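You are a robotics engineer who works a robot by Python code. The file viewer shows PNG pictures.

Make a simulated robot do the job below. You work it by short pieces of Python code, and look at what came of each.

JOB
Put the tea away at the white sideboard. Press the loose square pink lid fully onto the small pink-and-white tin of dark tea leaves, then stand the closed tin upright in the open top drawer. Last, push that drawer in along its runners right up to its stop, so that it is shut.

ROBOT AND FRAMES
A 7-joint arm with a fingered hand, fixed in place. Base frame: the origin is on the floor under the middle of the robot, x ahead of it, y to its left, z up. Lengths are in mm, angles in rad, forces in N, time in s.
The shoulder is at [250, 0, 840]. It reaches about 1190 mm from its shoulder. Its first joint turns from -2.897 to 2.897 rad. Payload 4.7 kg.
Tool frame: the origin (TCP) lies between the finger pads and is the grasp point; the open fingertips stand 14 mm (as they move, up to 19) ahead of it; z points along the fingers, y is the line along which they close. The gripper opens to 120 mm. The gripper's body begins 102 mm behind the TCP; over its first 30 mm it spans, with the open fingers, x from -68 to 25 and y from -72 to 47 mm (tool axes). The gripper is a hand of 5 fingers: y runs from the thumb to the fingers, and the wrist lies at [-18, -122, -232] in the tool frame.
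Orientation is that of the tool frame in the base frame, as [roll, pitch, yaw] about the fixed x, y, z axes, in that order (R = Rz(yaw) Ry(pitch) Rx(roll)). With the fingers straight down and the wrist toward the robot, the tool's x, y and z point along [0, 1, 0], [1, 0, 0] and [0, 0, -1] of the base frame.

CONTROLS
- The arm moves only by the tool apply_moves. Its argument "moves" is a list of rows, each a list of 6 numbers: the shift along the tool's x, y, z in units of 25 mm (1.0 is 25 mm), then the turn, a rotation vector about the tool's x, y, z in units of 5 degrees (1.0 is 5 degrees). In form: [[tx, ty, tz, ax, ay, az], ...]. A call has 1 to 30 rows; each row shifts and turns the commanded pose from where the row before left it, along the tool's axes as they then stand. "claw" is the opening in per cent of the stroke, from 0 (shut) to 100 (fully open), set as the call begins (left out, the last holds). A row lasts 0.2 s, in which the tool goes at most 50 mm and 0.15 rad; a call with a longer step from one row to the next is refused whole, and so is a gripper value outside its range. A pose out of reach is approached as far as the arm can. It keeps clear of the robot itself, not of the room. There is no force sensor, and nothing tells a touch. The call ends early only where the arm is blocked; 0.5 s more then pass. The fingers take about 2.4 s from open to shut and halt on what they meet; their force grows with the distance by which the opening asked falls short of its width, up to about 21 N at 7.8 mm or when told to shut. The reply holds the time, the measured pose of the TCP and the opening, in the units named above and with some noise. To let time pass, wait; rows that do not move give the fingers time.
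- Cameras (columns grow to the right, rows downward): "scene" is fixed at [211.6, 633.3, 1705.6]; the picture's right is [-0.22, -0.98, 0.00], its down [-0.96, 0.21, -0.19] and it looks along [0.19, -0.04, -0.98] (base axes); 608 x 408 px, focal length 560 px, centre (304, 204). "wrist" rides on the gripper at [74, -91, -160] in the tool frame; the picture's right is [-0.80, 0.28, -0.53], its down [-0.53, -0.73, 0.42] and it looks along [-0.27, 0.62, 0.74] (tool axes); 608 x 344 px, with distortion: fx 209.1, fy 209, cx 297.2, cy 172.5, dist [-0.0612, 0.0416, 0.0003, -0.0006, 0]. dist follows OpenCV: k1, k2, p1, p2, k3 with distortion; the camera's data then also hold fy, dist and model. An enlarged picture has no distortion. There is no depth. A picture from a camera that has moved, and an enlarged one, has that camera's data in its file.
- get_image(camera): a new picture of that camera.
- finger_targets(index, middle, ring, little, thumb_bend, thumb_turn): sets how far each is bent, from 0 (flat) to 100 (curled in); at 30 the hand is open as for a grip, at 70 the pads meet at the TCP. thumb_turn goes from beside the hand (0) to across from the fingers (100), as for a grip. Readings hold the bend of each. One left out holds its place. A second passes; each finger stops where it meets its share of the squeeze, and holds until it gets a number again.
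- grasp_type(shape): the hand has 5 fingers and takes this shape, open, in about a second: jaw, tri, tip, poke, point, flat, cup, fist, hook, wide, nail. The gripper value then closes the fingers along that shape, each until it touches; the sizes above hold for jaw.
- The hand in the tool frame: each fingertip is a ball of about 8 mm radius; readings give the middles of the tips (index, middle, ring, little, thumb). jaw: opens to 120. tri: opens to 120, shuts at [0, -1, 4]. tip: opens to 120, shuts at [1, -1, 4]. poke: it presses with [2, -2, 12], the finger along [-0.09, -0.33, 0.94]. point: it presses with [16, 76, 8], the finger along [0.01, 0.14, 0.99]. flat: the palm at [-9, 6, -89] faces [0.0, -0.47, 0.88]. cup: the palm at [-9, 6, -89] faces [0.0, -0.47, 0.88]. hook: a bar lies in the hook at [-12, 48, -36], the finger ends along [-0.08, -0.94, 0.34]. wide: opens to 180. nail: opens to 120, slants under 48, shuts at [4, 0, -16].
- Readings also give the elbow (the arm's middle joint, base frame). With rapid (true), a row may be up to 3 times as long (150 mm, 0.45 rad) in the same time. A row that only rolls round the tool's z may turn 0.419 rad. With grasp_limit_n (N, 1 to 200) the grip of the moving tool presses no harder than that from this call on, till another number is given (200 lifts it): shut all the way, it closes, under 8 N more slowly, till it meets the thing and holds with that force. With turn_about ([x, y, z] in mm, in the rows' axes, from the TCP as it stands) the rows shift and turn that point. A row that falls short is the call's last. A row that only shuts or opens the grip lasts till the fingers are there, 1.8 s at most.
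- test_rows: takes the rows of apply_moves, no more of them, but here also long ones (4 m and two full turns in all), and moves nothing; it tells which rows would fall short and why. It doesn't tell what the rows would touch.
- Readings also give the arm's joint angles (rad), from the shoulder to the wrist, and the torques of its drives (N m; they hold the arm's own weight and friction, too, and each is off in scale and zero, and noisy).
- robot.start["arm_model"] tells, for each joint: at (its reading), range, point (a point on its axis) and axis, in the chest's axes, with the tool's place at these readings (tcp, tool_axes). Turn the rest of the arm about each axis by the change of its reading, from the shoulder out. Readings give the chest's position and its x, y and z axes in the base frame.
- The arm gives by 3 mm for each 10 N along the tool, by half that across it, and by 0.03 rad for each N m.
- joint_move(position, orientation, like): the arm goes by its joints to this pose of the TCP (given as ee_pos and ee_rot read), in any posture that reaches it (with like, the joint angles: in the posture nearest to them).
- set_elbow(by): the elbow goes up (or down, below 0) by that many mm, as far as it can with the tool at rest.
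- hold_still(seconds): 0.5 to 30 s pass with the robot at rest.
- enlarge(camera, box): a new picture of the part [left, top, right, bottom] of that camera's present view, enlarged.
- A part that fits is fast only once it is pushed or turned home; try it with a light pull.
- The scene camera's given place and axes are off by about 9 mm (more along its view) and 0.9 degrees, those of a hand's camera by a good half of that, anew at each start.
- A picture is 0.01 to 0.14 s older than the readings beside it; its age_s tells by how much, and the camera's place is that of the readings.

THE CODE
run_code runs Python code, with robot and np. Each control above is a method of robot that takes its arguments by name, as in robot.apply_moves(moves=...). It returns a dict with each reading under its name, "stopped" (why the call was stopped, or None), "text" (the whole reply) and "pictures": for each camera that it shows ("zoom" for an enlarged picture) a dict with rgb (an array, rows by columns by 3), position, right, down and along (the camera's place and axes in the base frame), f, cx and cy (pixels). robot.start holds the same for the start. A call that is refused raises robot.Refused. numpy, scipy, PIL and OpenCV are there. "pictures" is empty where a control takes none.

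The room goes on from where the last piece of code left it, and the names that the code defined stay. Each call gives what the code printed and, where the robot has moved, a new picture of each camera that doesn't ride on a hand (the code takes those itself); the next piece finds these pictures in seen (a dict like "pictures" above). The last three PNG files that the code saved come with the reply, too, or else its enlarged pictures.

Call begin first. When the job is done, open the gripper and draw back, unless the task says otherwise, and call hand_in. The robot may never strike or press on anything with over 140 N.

Request:
begin()

```text
The code runs in /workdir/runs/start0.
time: 0.0
ee_pos: [413.1, 394.5, 1102.1]
ee_rot: [-3.141, -0.001, 1.569]
finger_gap: 119.7
shape: jaw
bend: [30.0, 30.0, 30.0, 30.0, 30.0, 97.0]
fingertips: [[7.3, 68.8, 4.2], [-12.0, 68.7, 5.2], [-33.1, 69.6, 0.2], [-50.7, 67.1, -22.6], [0.3, -69.0, 3.5]]
joint angles: [-1.463, -0.281, 0.157, 1.761, -0.646, 1.452, 1.524]
joint torques: [-0.23, -10.38, -15.01, -14.85, -1.42, -0.18, 0.07]
elbow: [242.0, -54.5, 1319.1]
chest position: [249.3, 0.5, 839.2]
chest axes: [[1.0, 0.0, -0.0001], [0.0, 1.0, -0.0001], [0.0001, 0.0001, 1.0]]
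at 0 s; pictures: scene
```

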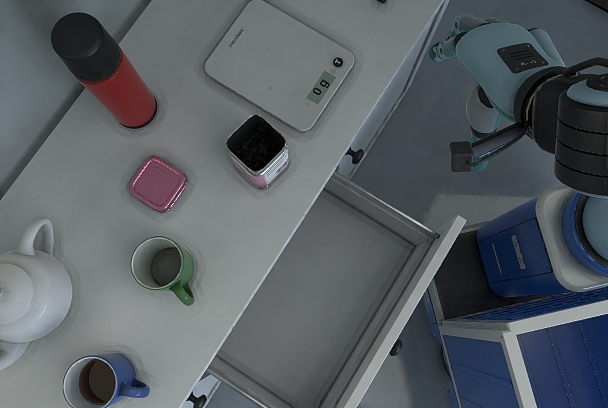

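```python
import numpy as np, cv2
from PIL import Image
for k,v in robot.start.items():
    if k not in('pictures','text'): print(k,v)
print({k:v for k,v in robot.start['pictures']['scene'].items() if k!='rgb'})
w=robot.get_image(camera='wrist')
print({k:v for k,v in w['pictures']['wrist'].items() if k!='rgb'})
Image.fromarray(w['pictures']['wrist']['rgb']).resize((1216,688),Image.LANCZOS).save('w.png')
z=robot.enlarge(camera='scene',box=[110,95,310,229])
print({k:v for k,v in z['pictures']['zoom'].items() if k!='rgb'}, z['pictures']['zoom']['rgb'].shape)
Image.fromarray(z['pictures']['zoom']['rgb']).save('z.png')
Image.fromarray(robot.start['pictures']['scene']['rgb']).resize((1216,816),Image.LANCZOS).save('s.png')
```

```text
stopped None
time 0.0
ee_pos [413.1, 394.5, 1102.1]
ee_rot [-3.141, -0.001, 1.569]
finger_gap 119.7
shape jaw
bend [30.0, 30.0, 30.0, 30.0, 30.0, 97.0]
fingertips [[7.3, 68.8, 4.2], [-12.0, 68.7, 5.2], [-33.1, 69.6, 0.2], [-50.7, 67.1, -22.6], [0.3, -69.0, 3.5]]
joint angles [-1.463, -0.281, 0.157, 1.761, -0.646, 1.452, 1.524]
joint torques [-0.23, -10.38, -15.01, -14.85, -1.42, -0.18, 0.07]
elbow [242.0, -54.5, 1319.1]
chest position [249.3, 0.5, 839.2]
chest axes [[1.0, 0.0, -0.0001], [0.0, 1.0, -0.0001], [0.0001, 0.0001, 1.0]]
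arm_model {'at': [-1.46224, -0.28047, 0.15708, 1.76051, -0.64664, 1.45264, 1.52385], 'range': [[-2.86234, 2.86234], [-1.46608, 2.05949], [-0.45379, 1.65806], [0.03491, 2.56563], [-2.86234, 2.86234], [-2.00713, 2.00713], [-3.00197, 3.00197]], 'point': [[-0.1, 0.0, -159.9], [-0.1, -0.1, 0.1], [-7.4, -67.2, 234.4], [-6.1, -55.1, 481.5], [9.2, 85.0, 514.8], [40.9, 376.6, 495.3], [83.1, 376.6, 439.4]], 'axis': [[0.0001, 0.0001, -1.0], [-0.9941, 0.1083, -0.0001], [-0.9941, 0.1083, -0.0001], [-0.9941, 0.1083, -0.0001], [0.108, 0.9919, -0.0662], [-0.7977, 0.0468, -0.6012], [0.6019, -0.0001, -0.7986]], 'slides': [False, False, False, False, False, False, False], 'tcp': [163.4, 394.5, 263.0], 'tool_axes': [[-0.0001, 1.0, -0.0002], [1.0, 0.0001, 0.0001], [0.0001, -0.0002, -1.0]]}
{'position': array([ 211.6,  633.3, 1705.6]), 'right': array([-0.2152, -0.9766,  0.    ]), 'down': array([-0.9588,  0.2113, -0.1901]), 'along': array([ 0.1856, -0.0409, -0.9818]), 'f': 560.5, 'cx': 304.0, 'cy': 204.0, 'age_s': 0.085}
{'position': array([ 323.5,  467.7, 1262.2]), 'right': array([ 0.2797, -0.8032,  0.526 ]), 'down': array([-0.732 , -0.5329, -0.4245]), 'along': array([ 0.6212, -0.2662, -0.7369]), 'f': 209.1, 'cx': 297.2, 'cy': 172.5, 'fy': 209.0, 'dist': array([-0.0612,  0.0416,  0.0003, -0.0006,  0.    ]), 'model': 'radial', 'age_s': 0.038}
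{'position': array([ 211.6,  633.3, 1705.6]), 'right': array([-0.2152, -0.9766,  0.    ]), 'down': array([-0.9588,  0.2113, -0.1901]), 'along': array([ 0.1856, -0.0409, -0.9818]), 'f': 1703.9, 'cx': 589.8, 'cy': 331.7, 'age_s': 0.085} (408, 608, 3)
at 0 s; pictures: w.png, z.png, s.png
```

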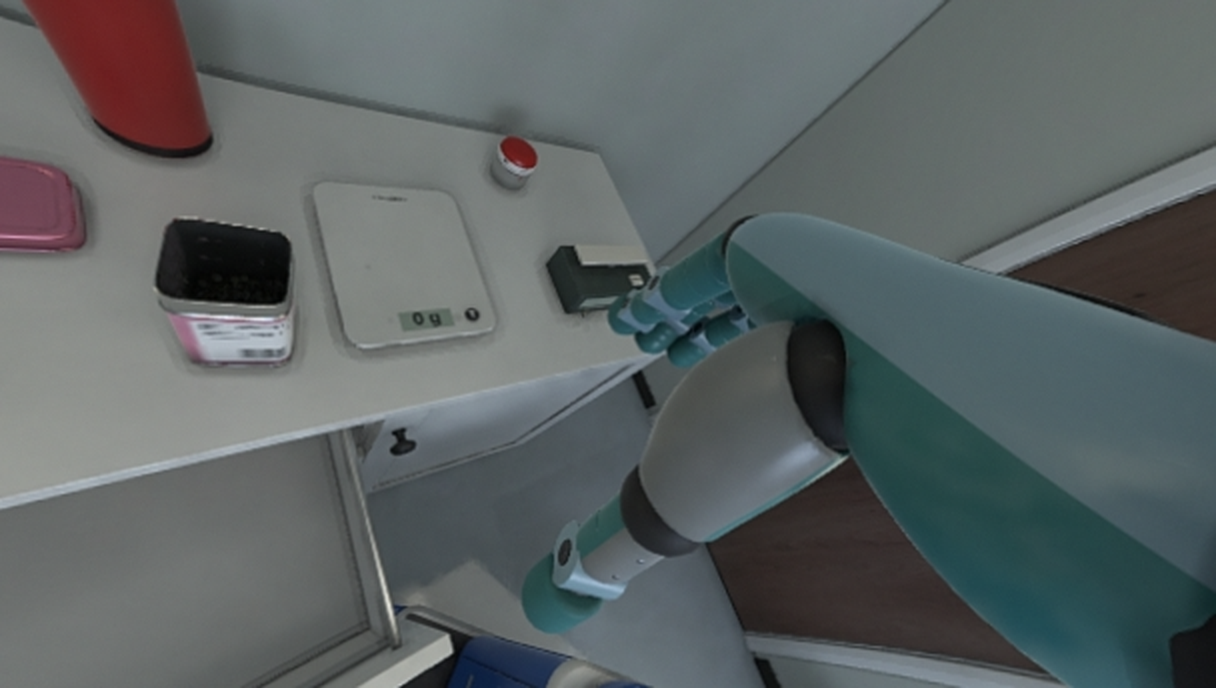

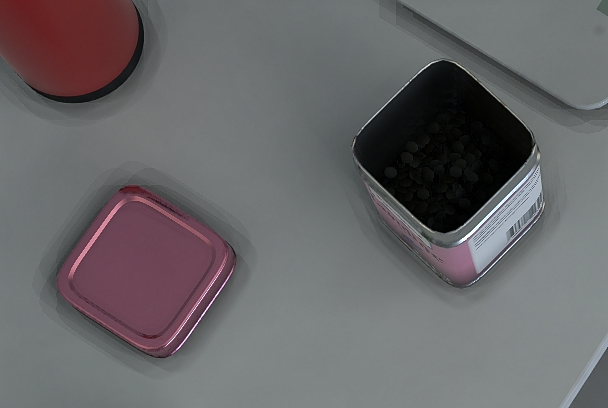

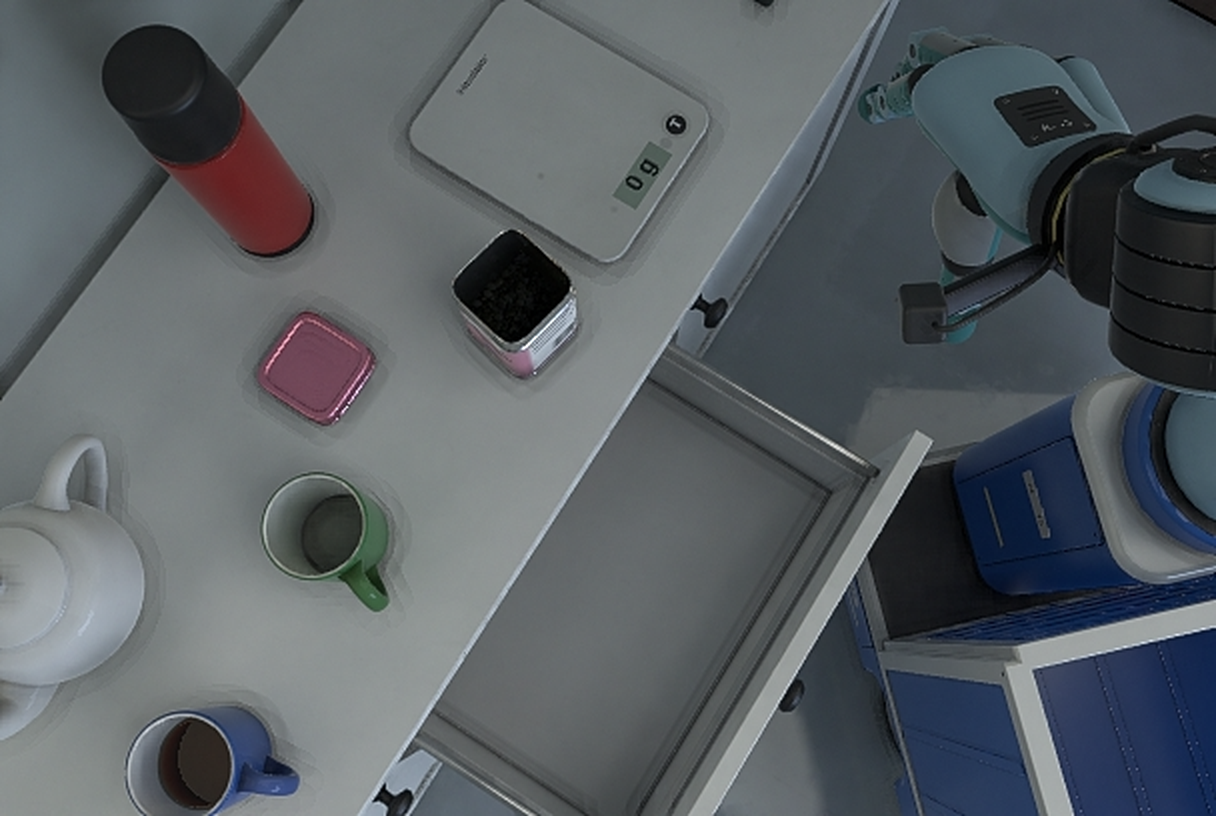

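```python
from scipy.spatial.transform import Rotation as Rot
from scipy.optimize import least_squares
from PIL import ImageDraw
np.set_printoptions(precision=3,suppress=True,linewidth=150)
def ray(p,u,v):
    x=(u-p['cx'])/p['f']; y=(v-p['cy'])/p.get('fy',p['f'])
    if p.get('dist') is not None:
        K=np.array([[p['f'],0,p['cx']],[0,p.get('fy',p['f']),p['cy']],[0,0,1.]])
        x,y=cv2.undistortPoints(np.array([[[u,v]]],float),K,np.array(p['dist'],float))[0,0]
    d=p['along']+x*p['right']+y*p['down']
    return np.array(p['position'],float),d/np.linalg.norm(d)
def proj(p,P):
    P=np.atleast_2d(P)-p['position']
    c=np.stack([P@p['right'],P@p['down'],P@p['along']],1)
    x=c[:,0]/c[:,2];y=c[:,1]/c[:,2]
    if p.get('dist') is not None:
        k1,k2,p1,p2,k3=p['dist'];r2=x*x+y*y;s=1+k1*r2+k2*r2**2+k3*r2**3
        x,y=x*s+2*p1*x*y+p2*(r2+2*x*x),y*s+p1*(r2+2*y*y)+2*p2*x*y
    return np.stack([x*p['f']+p['cx'],y*p.get('fy',p['f'])+p['cy']],1)
def onz(p,u,v,z):
    o,d=ray(p,u,v);return o+d*(z-o[2])/d[2]
def tri(obs):
    A=np.zeros((3,3));b=np.zeros(3);rs=[ray(*o) for o in obs]
    for o,d in rs:
        M=np.eye(3)-np.outer(d,d);A+=M;b+=M@o
    P=np.linalg.solve(A,b)
    return P,[round(float(np.linalg.norm(np.cross(P-o,d))),1) for o,d in rs]
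def save(p,name,s=2,gamma=1.0):
    a=p['rgb'] if isinstance(p,dict) else p
    if gamma!=1: a=(255*(a/255.)**gamma).astype(np.uint8)
    Image.fromarray(a).resize((int(a.shape[1]*s),int(a.shape[0]*s)),Image.LANCZOS).save(name)
def zoom(cam,box): return robot.enlarge(camera=cam,box=[int(round(b)) for b in box])['pictures']['zoom']
def shot(cam): return robot.get_image(camera=cam)['pictures'][cam]
S0=robot.start['pictures']['scene'];W0=w['pictures']['wrist'];Z0=z['pictures']['zoom']
pairs={'scaleFL':((612,262),(357,347)),'scaleT':((676,125),(472,314)),'scaleBL':((411,135),(318,185)),'knob':((714,312),(402,447)),
 'drawerfrontcorner':((918,431),(449,633)),'speck':((541,175),(367,267))}
for k,(a,b) in pairs.items():
    print(k,tri([(S0,a[0]/2-.25,a[1]/2-.25),(W0,b[0]/2-.25,b[1]/2-.25)]))
WZ0=zoom('wrist',[0,60,180,200]);save(WZ0,'w.png',2)
print(WZ0['rgb'].shape)
Zt=zoom('scene',[208,110,310,195]);save(Zt,'z.png',2,0.8)
Zl=zoom('scene',[108,145,210,222]);save(Zl,'z2.png',2,0.8)
```

```text
scaleFL (array([519.756, 560.197, 788.871]), [11.3, 11.3])
scaleT (array([603.387, 482.166, 843.268]), [11.9, 11.9])
scaleBL (array([654.945, 703.232, 820.604]), [11.1, 11.1])
knob (array([508.398, 455.749, 583.835]), [8.7, 8.7])
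drawerfrontcorner (array([328.765, 287.248, 615.315]), [7.0, 7.0])
speck (array([595.958, 603.028, 819.798]), [10.7, 10.7])
(346, 608, 3)
at 0 s; pictures: w.png, z.png, z2.png
```

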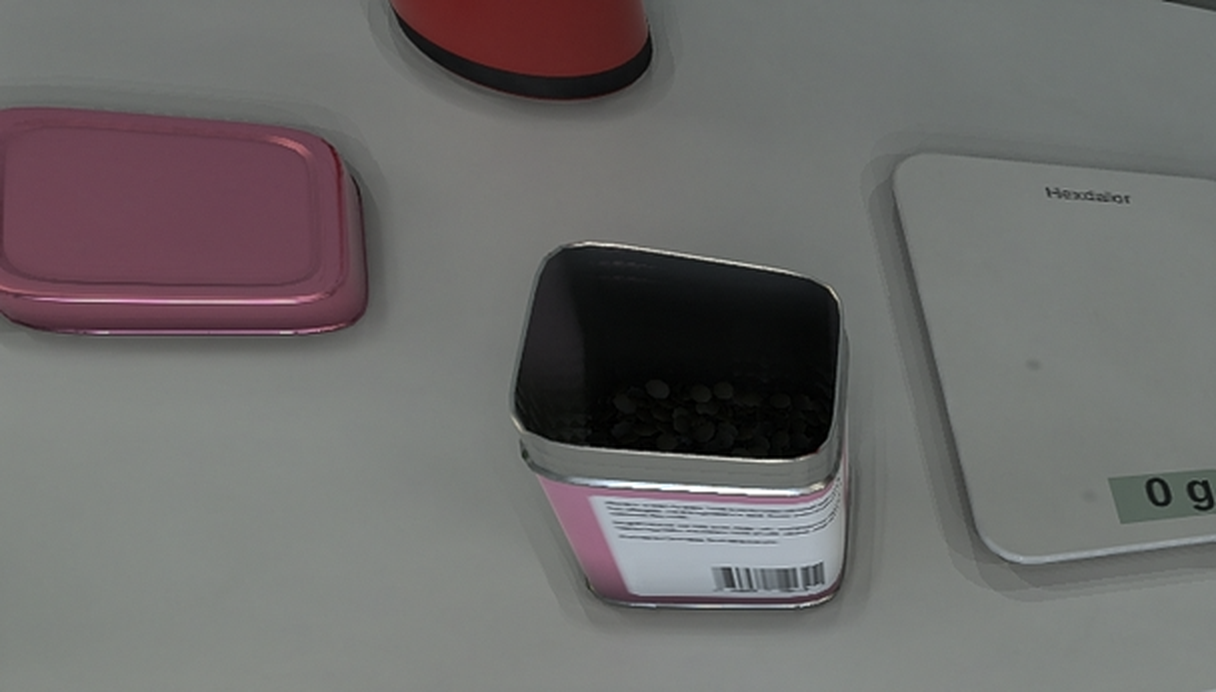

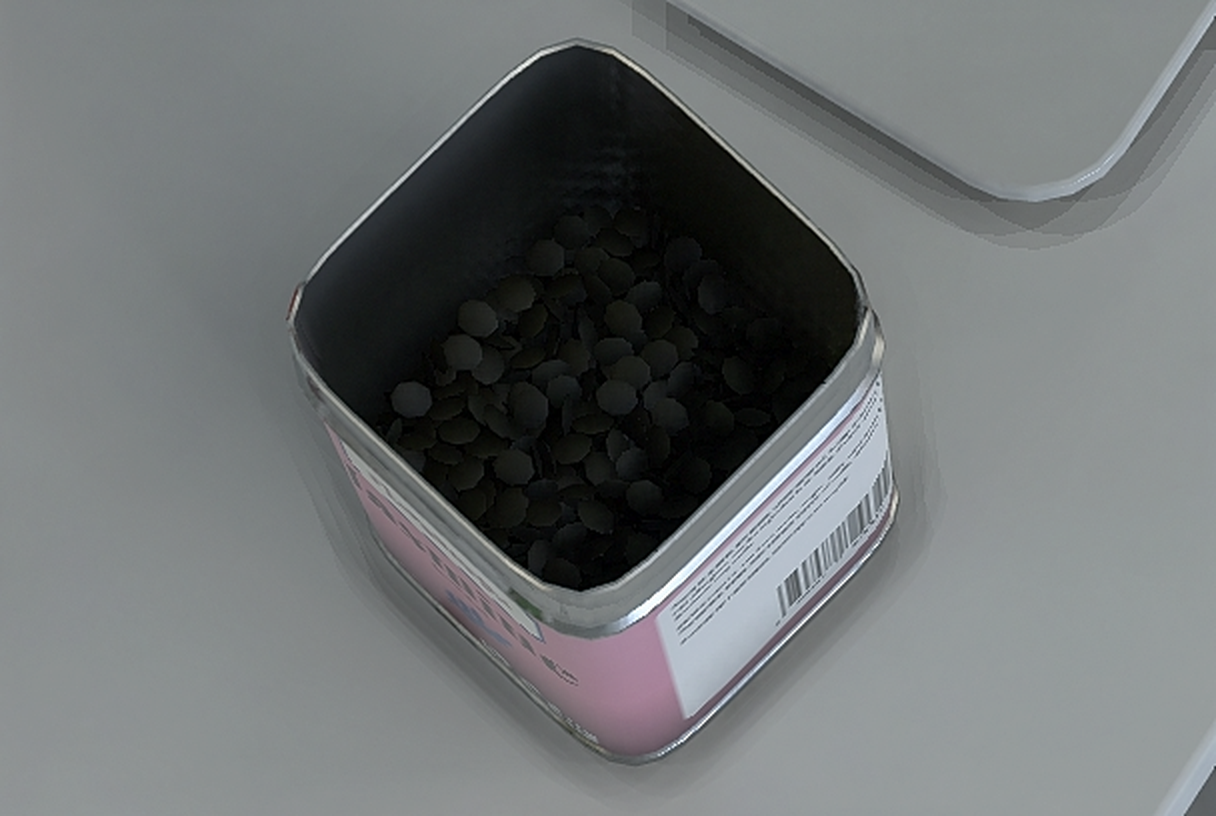

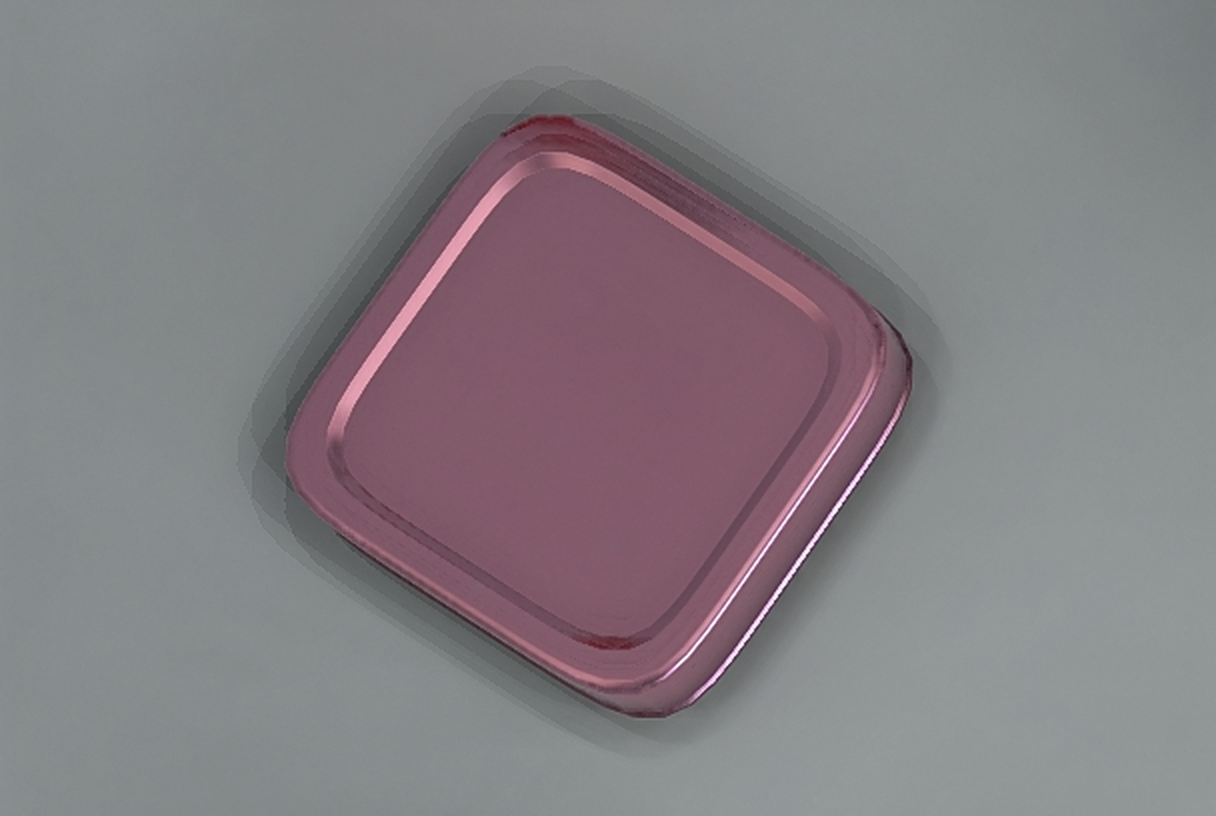

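```python
import time
for n,(u,v,zz) in dict(tin=(257,145,895),lid=(157,183,815),thermos=(137,108,800),mug=(166,268,800),edge1=(440,8,800),edge2=(190,390,800),dfr1=(459,216,770),dfr2=(345,400,770)).items(): print(n,onz(S0,u,v,zz))
def RofE(e): return Rot.from_euler('xyz',e).as_matrix()
def Rdown(yaw_deg,tx=0,ty=0):
    a=np.radians(yaw_deg);y=np.array([np.cos(a),np.sin(a),0]);z=np.array([0,0,-1.]);x=np.cross(y,z)
    return np.stack([x,y,z],1)@Rot.from_euler('x',tx,degrees=True).as_matrix()@Rot.from_euler('y',ty,degrees=True).as_matrix()
cmd={'p':np.array([413.,394.8,1102.1]),'R':Rdown(0)}
last=robot.start
def mkrows(p0,R0,p1,R1,step=25,astep=0.1):
    rv=Rot.from_matrix(R0.T@R1).as_rotvec();d=np.array(p1,float)-p0
    n=int(max(1,np.ceil(np.linalg.norm(d)/step),np.ceil(np.linalg.norm(rv)/astep)))
    rows=[];R=R0.copy()
    for i in range(n):
        rows.append(list(R.T@d/n/25)+list(np.degrees(rv/n)/5));R=R@Rot.from_rotvec(rv/n).as_matrix()
    return [[float(x) for x in r] for r in rows]
def report(r):
    e=np.array(r['ee_pos'])-cmd['p'];a=np.degrees(Rot.from_matrix(RofE(r['ee_rot'])@cmd['R'].T).as_rotvec())
    print('t',r['time'],'pos',r['ee_pos'],'err',e.round(1),'aerr',a.round(2),'gap',r['finger_gap'],'stopped',r['stopped'])
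def go(p,R=None,step=25,astep=0.1,quiet=False,**kw):
    global last
    R=cmd['R'] if R is None else R
    rows=mkrows(cmd['p'],cmd['R'],p,R,step,astep)
    for i in range(0,len(rows),30):
        last=robot.apply_moves(moves=rows[i:i+30],**kw)
        if last['stopped']:
            print('STOPPED',last['text']);cmd['p']=np.array(last['ee_pos']);cmd['R']=RofE(last['ee_rot']);raise RuntimeError('stopped')
    cmd['p']=np.array(p,float);cmd['R']=R
    if not quiet: report(last)
    return last
def test(p,R):
    rows=mkrows(cmd['p'],cmd['R'],p,R,100,0.3)
    return robot.test_rows(moves=rows)['text']
print(test([430,560,1102],Rdown(40)))
r=go([430,560,1102],Rdown(40))
print(r['text'])
save(shot('wrist'),'w.png')
```

```text
tin [468.294 649.102 895.   ]
lid [465.585 822.729 815.   ]
thermos [606.507 837.353 800.   ]
mug [328.109 835.152 800.   ]
edge1 [675.285 285.285 800.   ]
edge2 [134.633 830.777 800.   ]
dfr1 [311.779 342.482 770.   ]
dfr2 [ 63.958 598.984 770.   ]
every row is in reach
fingertips at the last pose, as now bent (base frame): [[478.0, 609.0, 1099.0], [491.0, 594.0, 1098.0], [505.0, 579.0, 1103.0], [515.0, 564.0, 1125.0], [378.0, 515.0, 1100.0]]
t 2.0 pos [430.6, 559.6, 1103.0] err [ 0.6 -0.4  1. ] aerr [-0.31  0.01 -0.05] gap 119.6 stopped None
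time: 2.0
ee_pos: [430.6, 559.6, 1103.0]
ee_rot: [-3.138, 0.004, 2.268]
finger_gap: 119.6
shape: jaw
bend: [30.0, 30.0, 30.0, 30.0, 30.0, 97.0]
fingertips: [[7.3, 68.8, 4.2], [-12.0, 68.7, 5.2], [-33.1, 69.6, 0.2], [-50.7, 67.1, -22.6], [0.3, -69.0, 3.5]]
joint angles: [-1.365, -0.073, 0.15, 1.564, -0.456, 1.019, 0.812]
joint torques: [0.09, -18.98, -18.53, -15.7, -0.81, -1.07, 0.05]
elbow: [258.1, 42.1, 1324.1]
joints allow a turn about the tool's z of: [1.571, -2.618]
chest position: [249.3, 0.5, 839.2]
chest axes: [[1.0, 0.0, -0.0001], [0.0, 1.0, -0.0001], [0.0001, 0.0001, 1.0]]
at 2 s; pictures: scene, w.png
```

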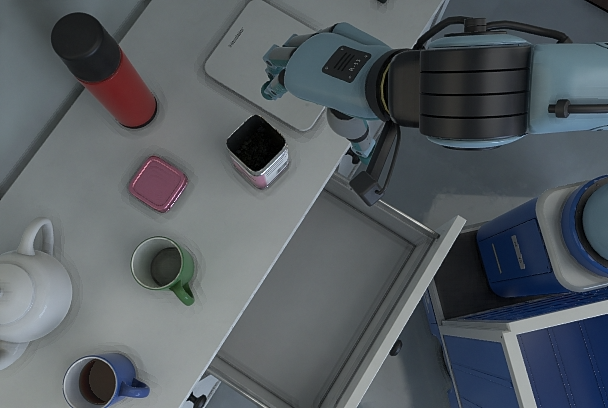

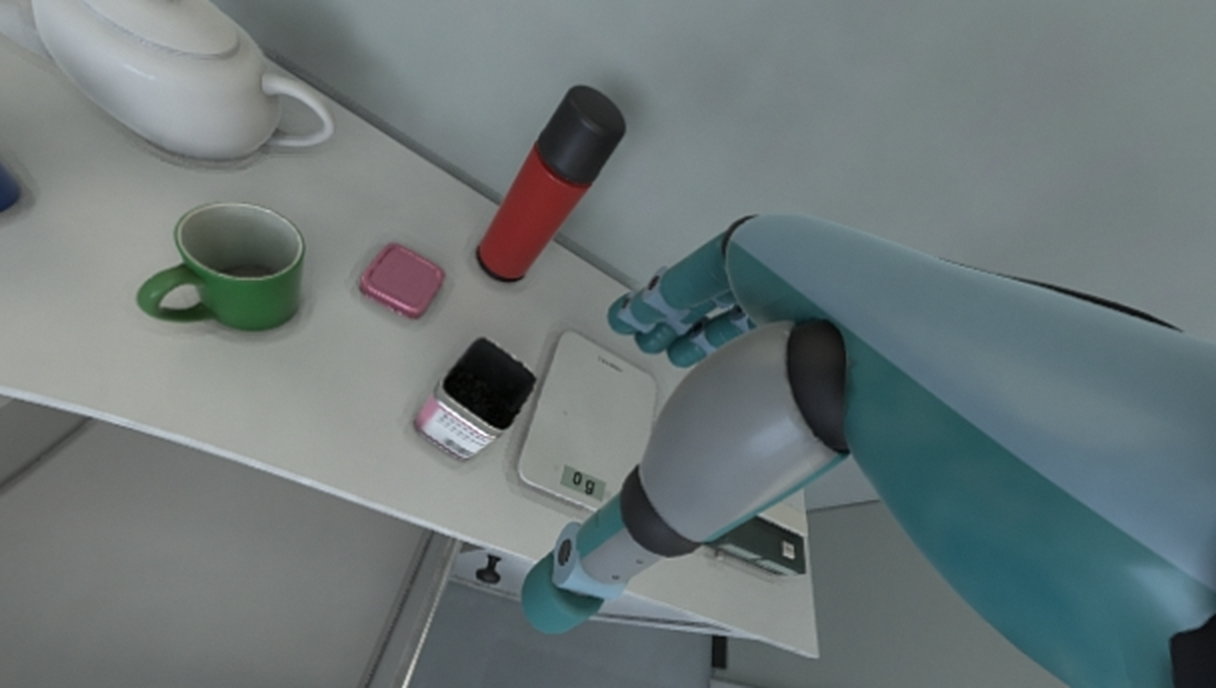

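```python
views=[]
targets={'scale':([600,585,820],140),'tin':([470,645,865],75),'lid':([468,815,810],65)}
def zbox(p,P,rad):
    u,v=proj(p,np.array(P,float))[0]
    d=(np.array(P)-p['position'])@p['along']
    if d<=20: return None
    dist=np.linalg.norm(np.array(P)-p['position'])
    h=rad*p['f']/d*(dist/d)**0.5
    H,Wd=p['rgb'].shape[:2]
    if not(5<u<Wd-5 and 5<v<H-5): return None
    hh=max(h,H/12);hw=hh*Wd/H
    l,t,r,b=max(0,u-hw),max(0,v-hh),min(Wd,u+hw),min(H,v+hh)
    return [l,t,r,b]
def capture(names=None):
    robot.hold_still(seconds=0.5)
    w=robot.get_image(camera='wrist');p=w['pictures']['wrist']
    V={'full':p,'cmd':(cmd['p'].copy(),cmd['R'].copy()),'reads':[]}
    for i in range(3):
        r=robot.hold_still(seconds=0.5);V['reads'].append((r['ee_pos'],r['ee_rot']))
    V['r']=r
    for n,(P,rad) in targets.items():
        if names and n not in names: continue
        b=zbox(p,P,rad)
        if b: V[n]=zoom('wrist',b)
    V['scene']=shot('scene')
    views.append(V);return V
def montage(ims,name,cols=2,w=608,h=344,gamma=1):
    rows=(len(ims)+cols-1)//cols
    M=Image.new('RGB',(cols*w,rows*h))
    for i,a in enumerate(ims):
        a=a['rgb'] if isinstance(a,dict) else a
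        if gamma!=1: a=(255*(a/255.)**gamma).astype(np.uint8)
        im=Image.fromarray(a);s=min(w/im.width,h/im.height);im=im.resize((int(im.width*s),int(im.height*s)),Image.LANCZOS)
        M.paste(im,((i%cols)*w,(i//cols)*h))
    M.save(name)
V=capture();print(V['reads'],V['full']['position'],V['tin']['position'],V['lid']['position'],V['tin']['along'],V['lid']['along'])
for p,yaw in [([560,480,1000],40),([560,500,1000],5),([640,520,1000],75),([560,600,1000],50)]:
    print(test(p,Rdown(yaw)).split('\n')[0]);go(p,Rdown(yaw));capture()
montage([v['full'] for v in views],'w.png');montage([v['scale'] for v in views if 'scale' in v],'z.png')
```

```text
[([430.6, 559.6, 1103.1], [3.141, 0.002, 2.267]), ([430.6, 559.6, 1103.1], [3.141, 0.002, 2.267]), ([430.6, 559.6, 1103.1], [3.141, 0.002, 2.267])] [ 313.2  555.5 1261.8] [ 313.2  555.6 1261.8] [ 313.2  555.6 1261.8] [ 0.648  0.193 -0.737] [ 0.648  0.193 -0.737]
every row is in reach
t 6.1 pos [561.2, 479.1, 999.6] err [ 1.2 -0.9 -0.4] aerr [0.03 0.14 0.  ] gap 119.6 stopped None
every row is in reach
t 10.0 pos [560.3, 500.8, 1000.9] err [0.3 0.8 0.9] aerr [ 0.22  0.11 -0.18] gap 119.6 stopped None
every row is in reach
t 15.2 pos [640.6, 520.0, 1000.1] err [0.6 0.  0.1] aerr [ 0.15 -0.22  0.07] gap 119.6 stopped None
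every row is in reach
t 18.9 pos [558.7, 600.0, 1001.0] err [-1.3  0.   1. ] aerr [-0.04  0.18  0.09] gap 119.6 stopped None
at 21 s; pictures: scene, w.png, z.png
```

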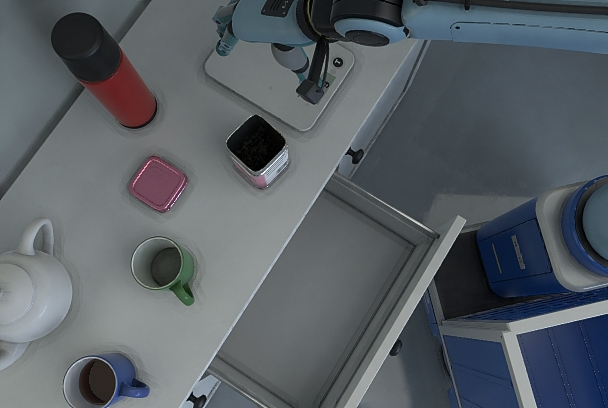

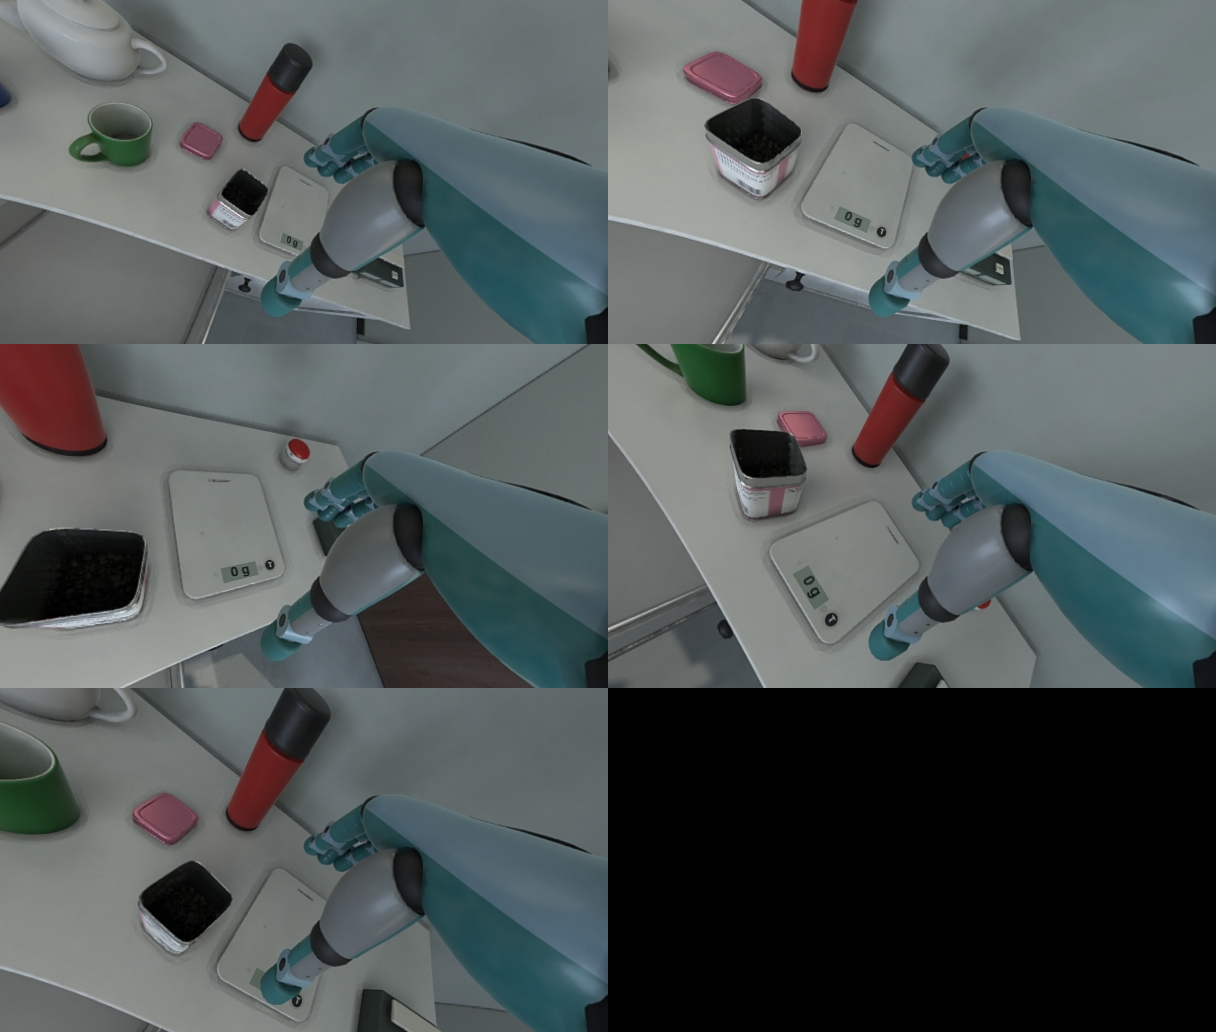

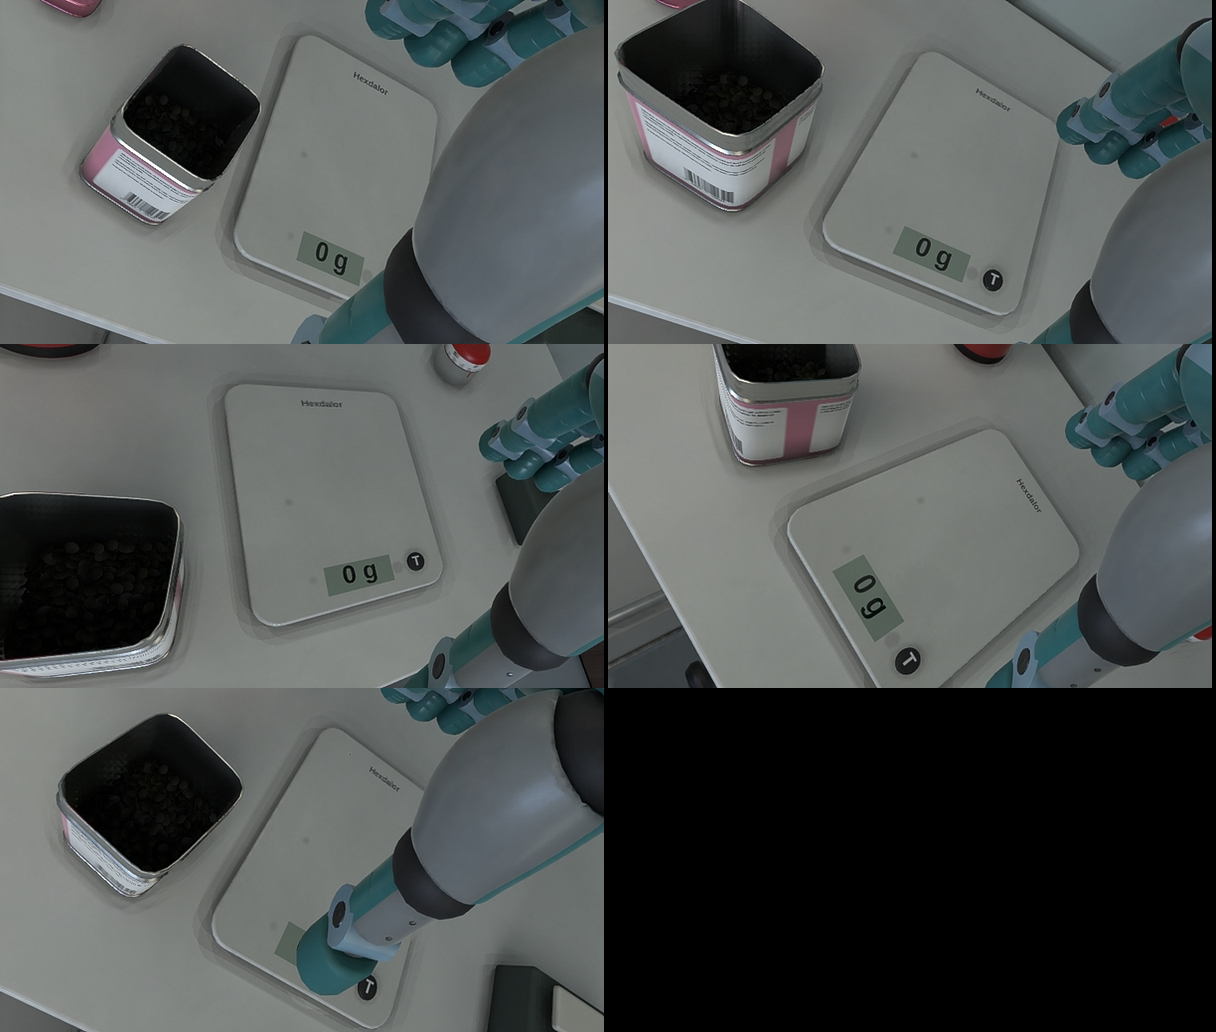

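```python
def mp(i,u,v):
    p=views[i]['scale'];H,Wd=p['rgb'].shape[:2];s=min(608/Wd,344/H)
    return (p,(u-(i%2)*608)/s,(v-(i//2)*344)/s)
print(tri([mp(0,304,155),mp(1,913,155),mp(2,289,502),mp(3,920,500)]))
print(tri([mp(1,993,280),mp(2,416,561),mp(3,907,660),mp(4,367,987)]))
print(tri([mp(0,370,83),mp(1,993,99),mp(2,321,404),mp(3,1029,496),mp(4,384,779)]))
def rect(p,c,z,half=120,res=0.3,ang=0):
    n=int(2*half/res);g=(np.arange(n)-n/2)*res
    X,Y=np.meshgrid(g,-g);ca,sa=np.cos(np.radians(ang)),np.sin(np.radians(ang))
    P=np.stack([c[0]+ca*X.ravel()-sa*Y.ravel(),c[1]+sa*X.ravel()+ca*Y.ravel(),np.full(n*n,z)],1)
    uv=proj(p,P).astype(np.float32)
    return cv2.remap(p['rgb'],uv[:,0].reshape(n,n),uv[:,1].reshape(n,n),cv2.INTER_CUBIC)
montage([v['tin'] for v in views if 'tin' in v],'z.png');montage([v['lid'] for v in views if 'lid' in v],'z2.png')
```

```text
(array([603.205, 596.84 , 827.215]), [1.4, 1.0, 1.2, 1.0])
(array([623.398, 474.642, 827.927]), [1.7, 1.6, 0.6, 0.7])
(array([708.672, 636.262, 824.719]), [1.1, 1.9, 1.9, 0.5, 0.6])
at 21 s; pictures: z.png, z2.png
```

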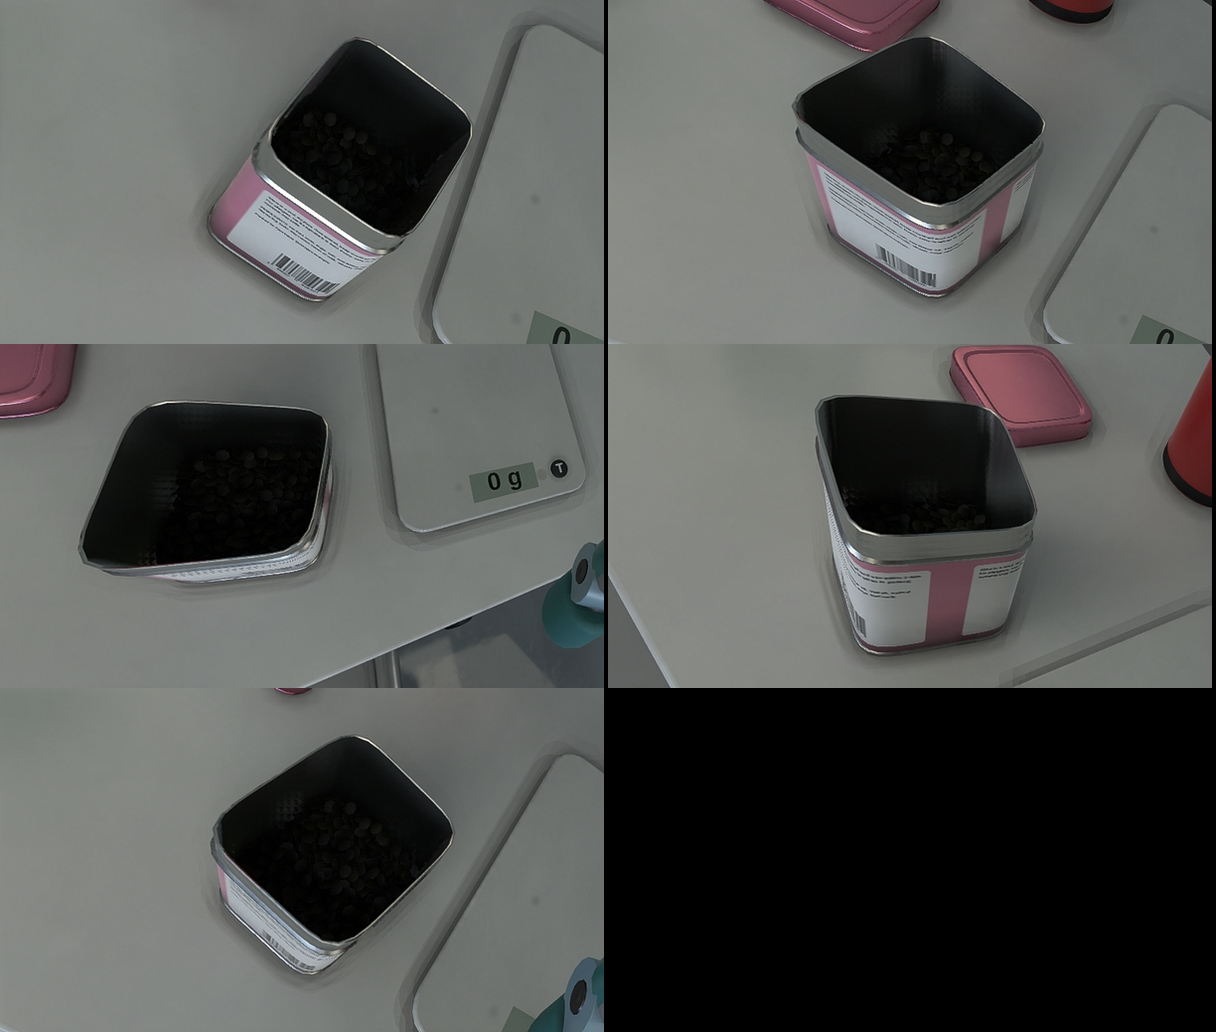

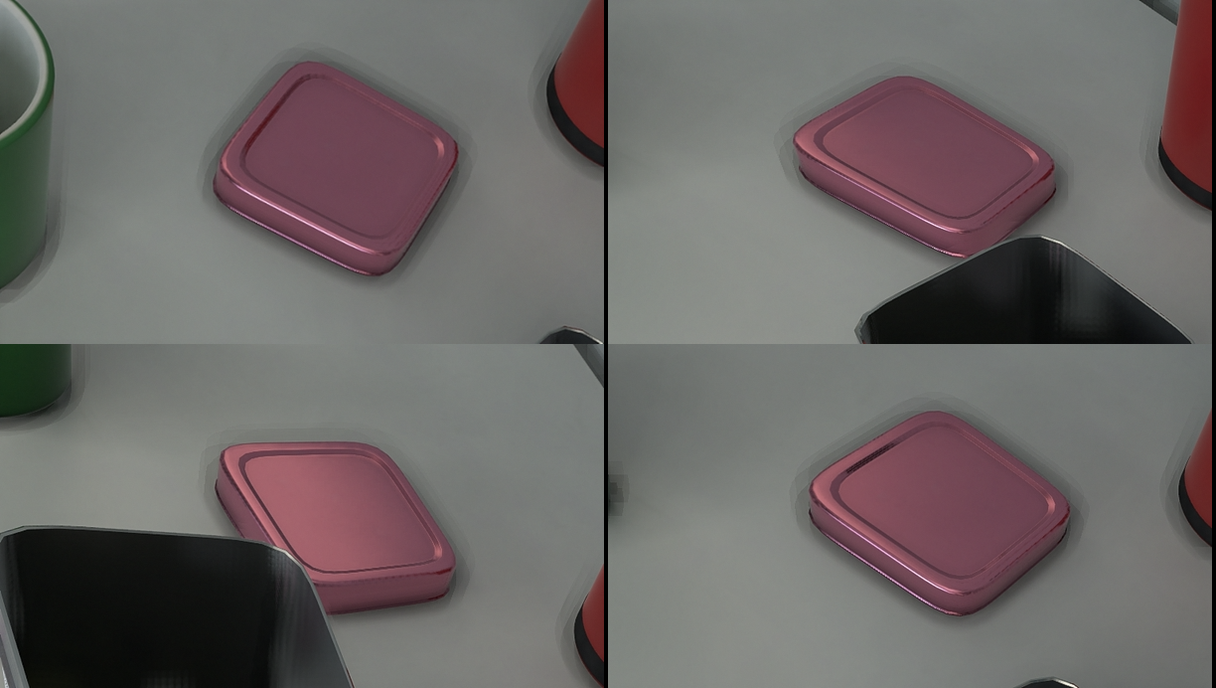

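```python
for p,R in [([520,480,1020],Rdown(45,-30,0)),([600,560,1020],Rdown(45,25,0)),([560,500,1020],Rdown(45,0,25)),([600,450,1020],Rdown(55,0,-22)),([620,450,980],Rdown(95,-15,0))]:
    t=test(p,R);print(t.split('\n')[0])
    if 'every row is in reach' in t: go(p,R);capture()
montage([v['full'] for v in views[5:]],'w.png');montage([v['scale'] for v in views[5:] if 'scale' in v],'z.png')
```

```text
every row is in reach
t 22.7 pos [519.8, 479.8, 1020.2] err [-0.2 -0.2  0.2] aerr [-0.08  0.08 -0.07] gap 119.6 stopped None
every row is in reach
t 27.2 pos [600.2, 559.5, 1021.3] err [ 0.2 -0.5  1.3] aerr [ 0.03 -0.19  0.05] gap 119.7 stopped None
every row is in reach
t 31.2 pos [560.0, 499.8, 1019.8] err [ 0.  -0.2 -0.2] aerr [ 0.08 -0.19 -0.16] gap 119.7 stopped None
every row is in reach
t 35.7 pos [598.9, 449.9, 1019.7] err [-1.1 -0.1 -0.3] aerr [-0.04 -0.11 -0.09] gap 119.7 stopped None
every row is in reach
t 40.0 pos [621.0, 450.4, 981.6] err [1.  0.4 1.6] aerr [-0.06 -0.12  0.08] gap 119.7 stopped None
at 42 s; pictures: scene, w.png, z.png
```

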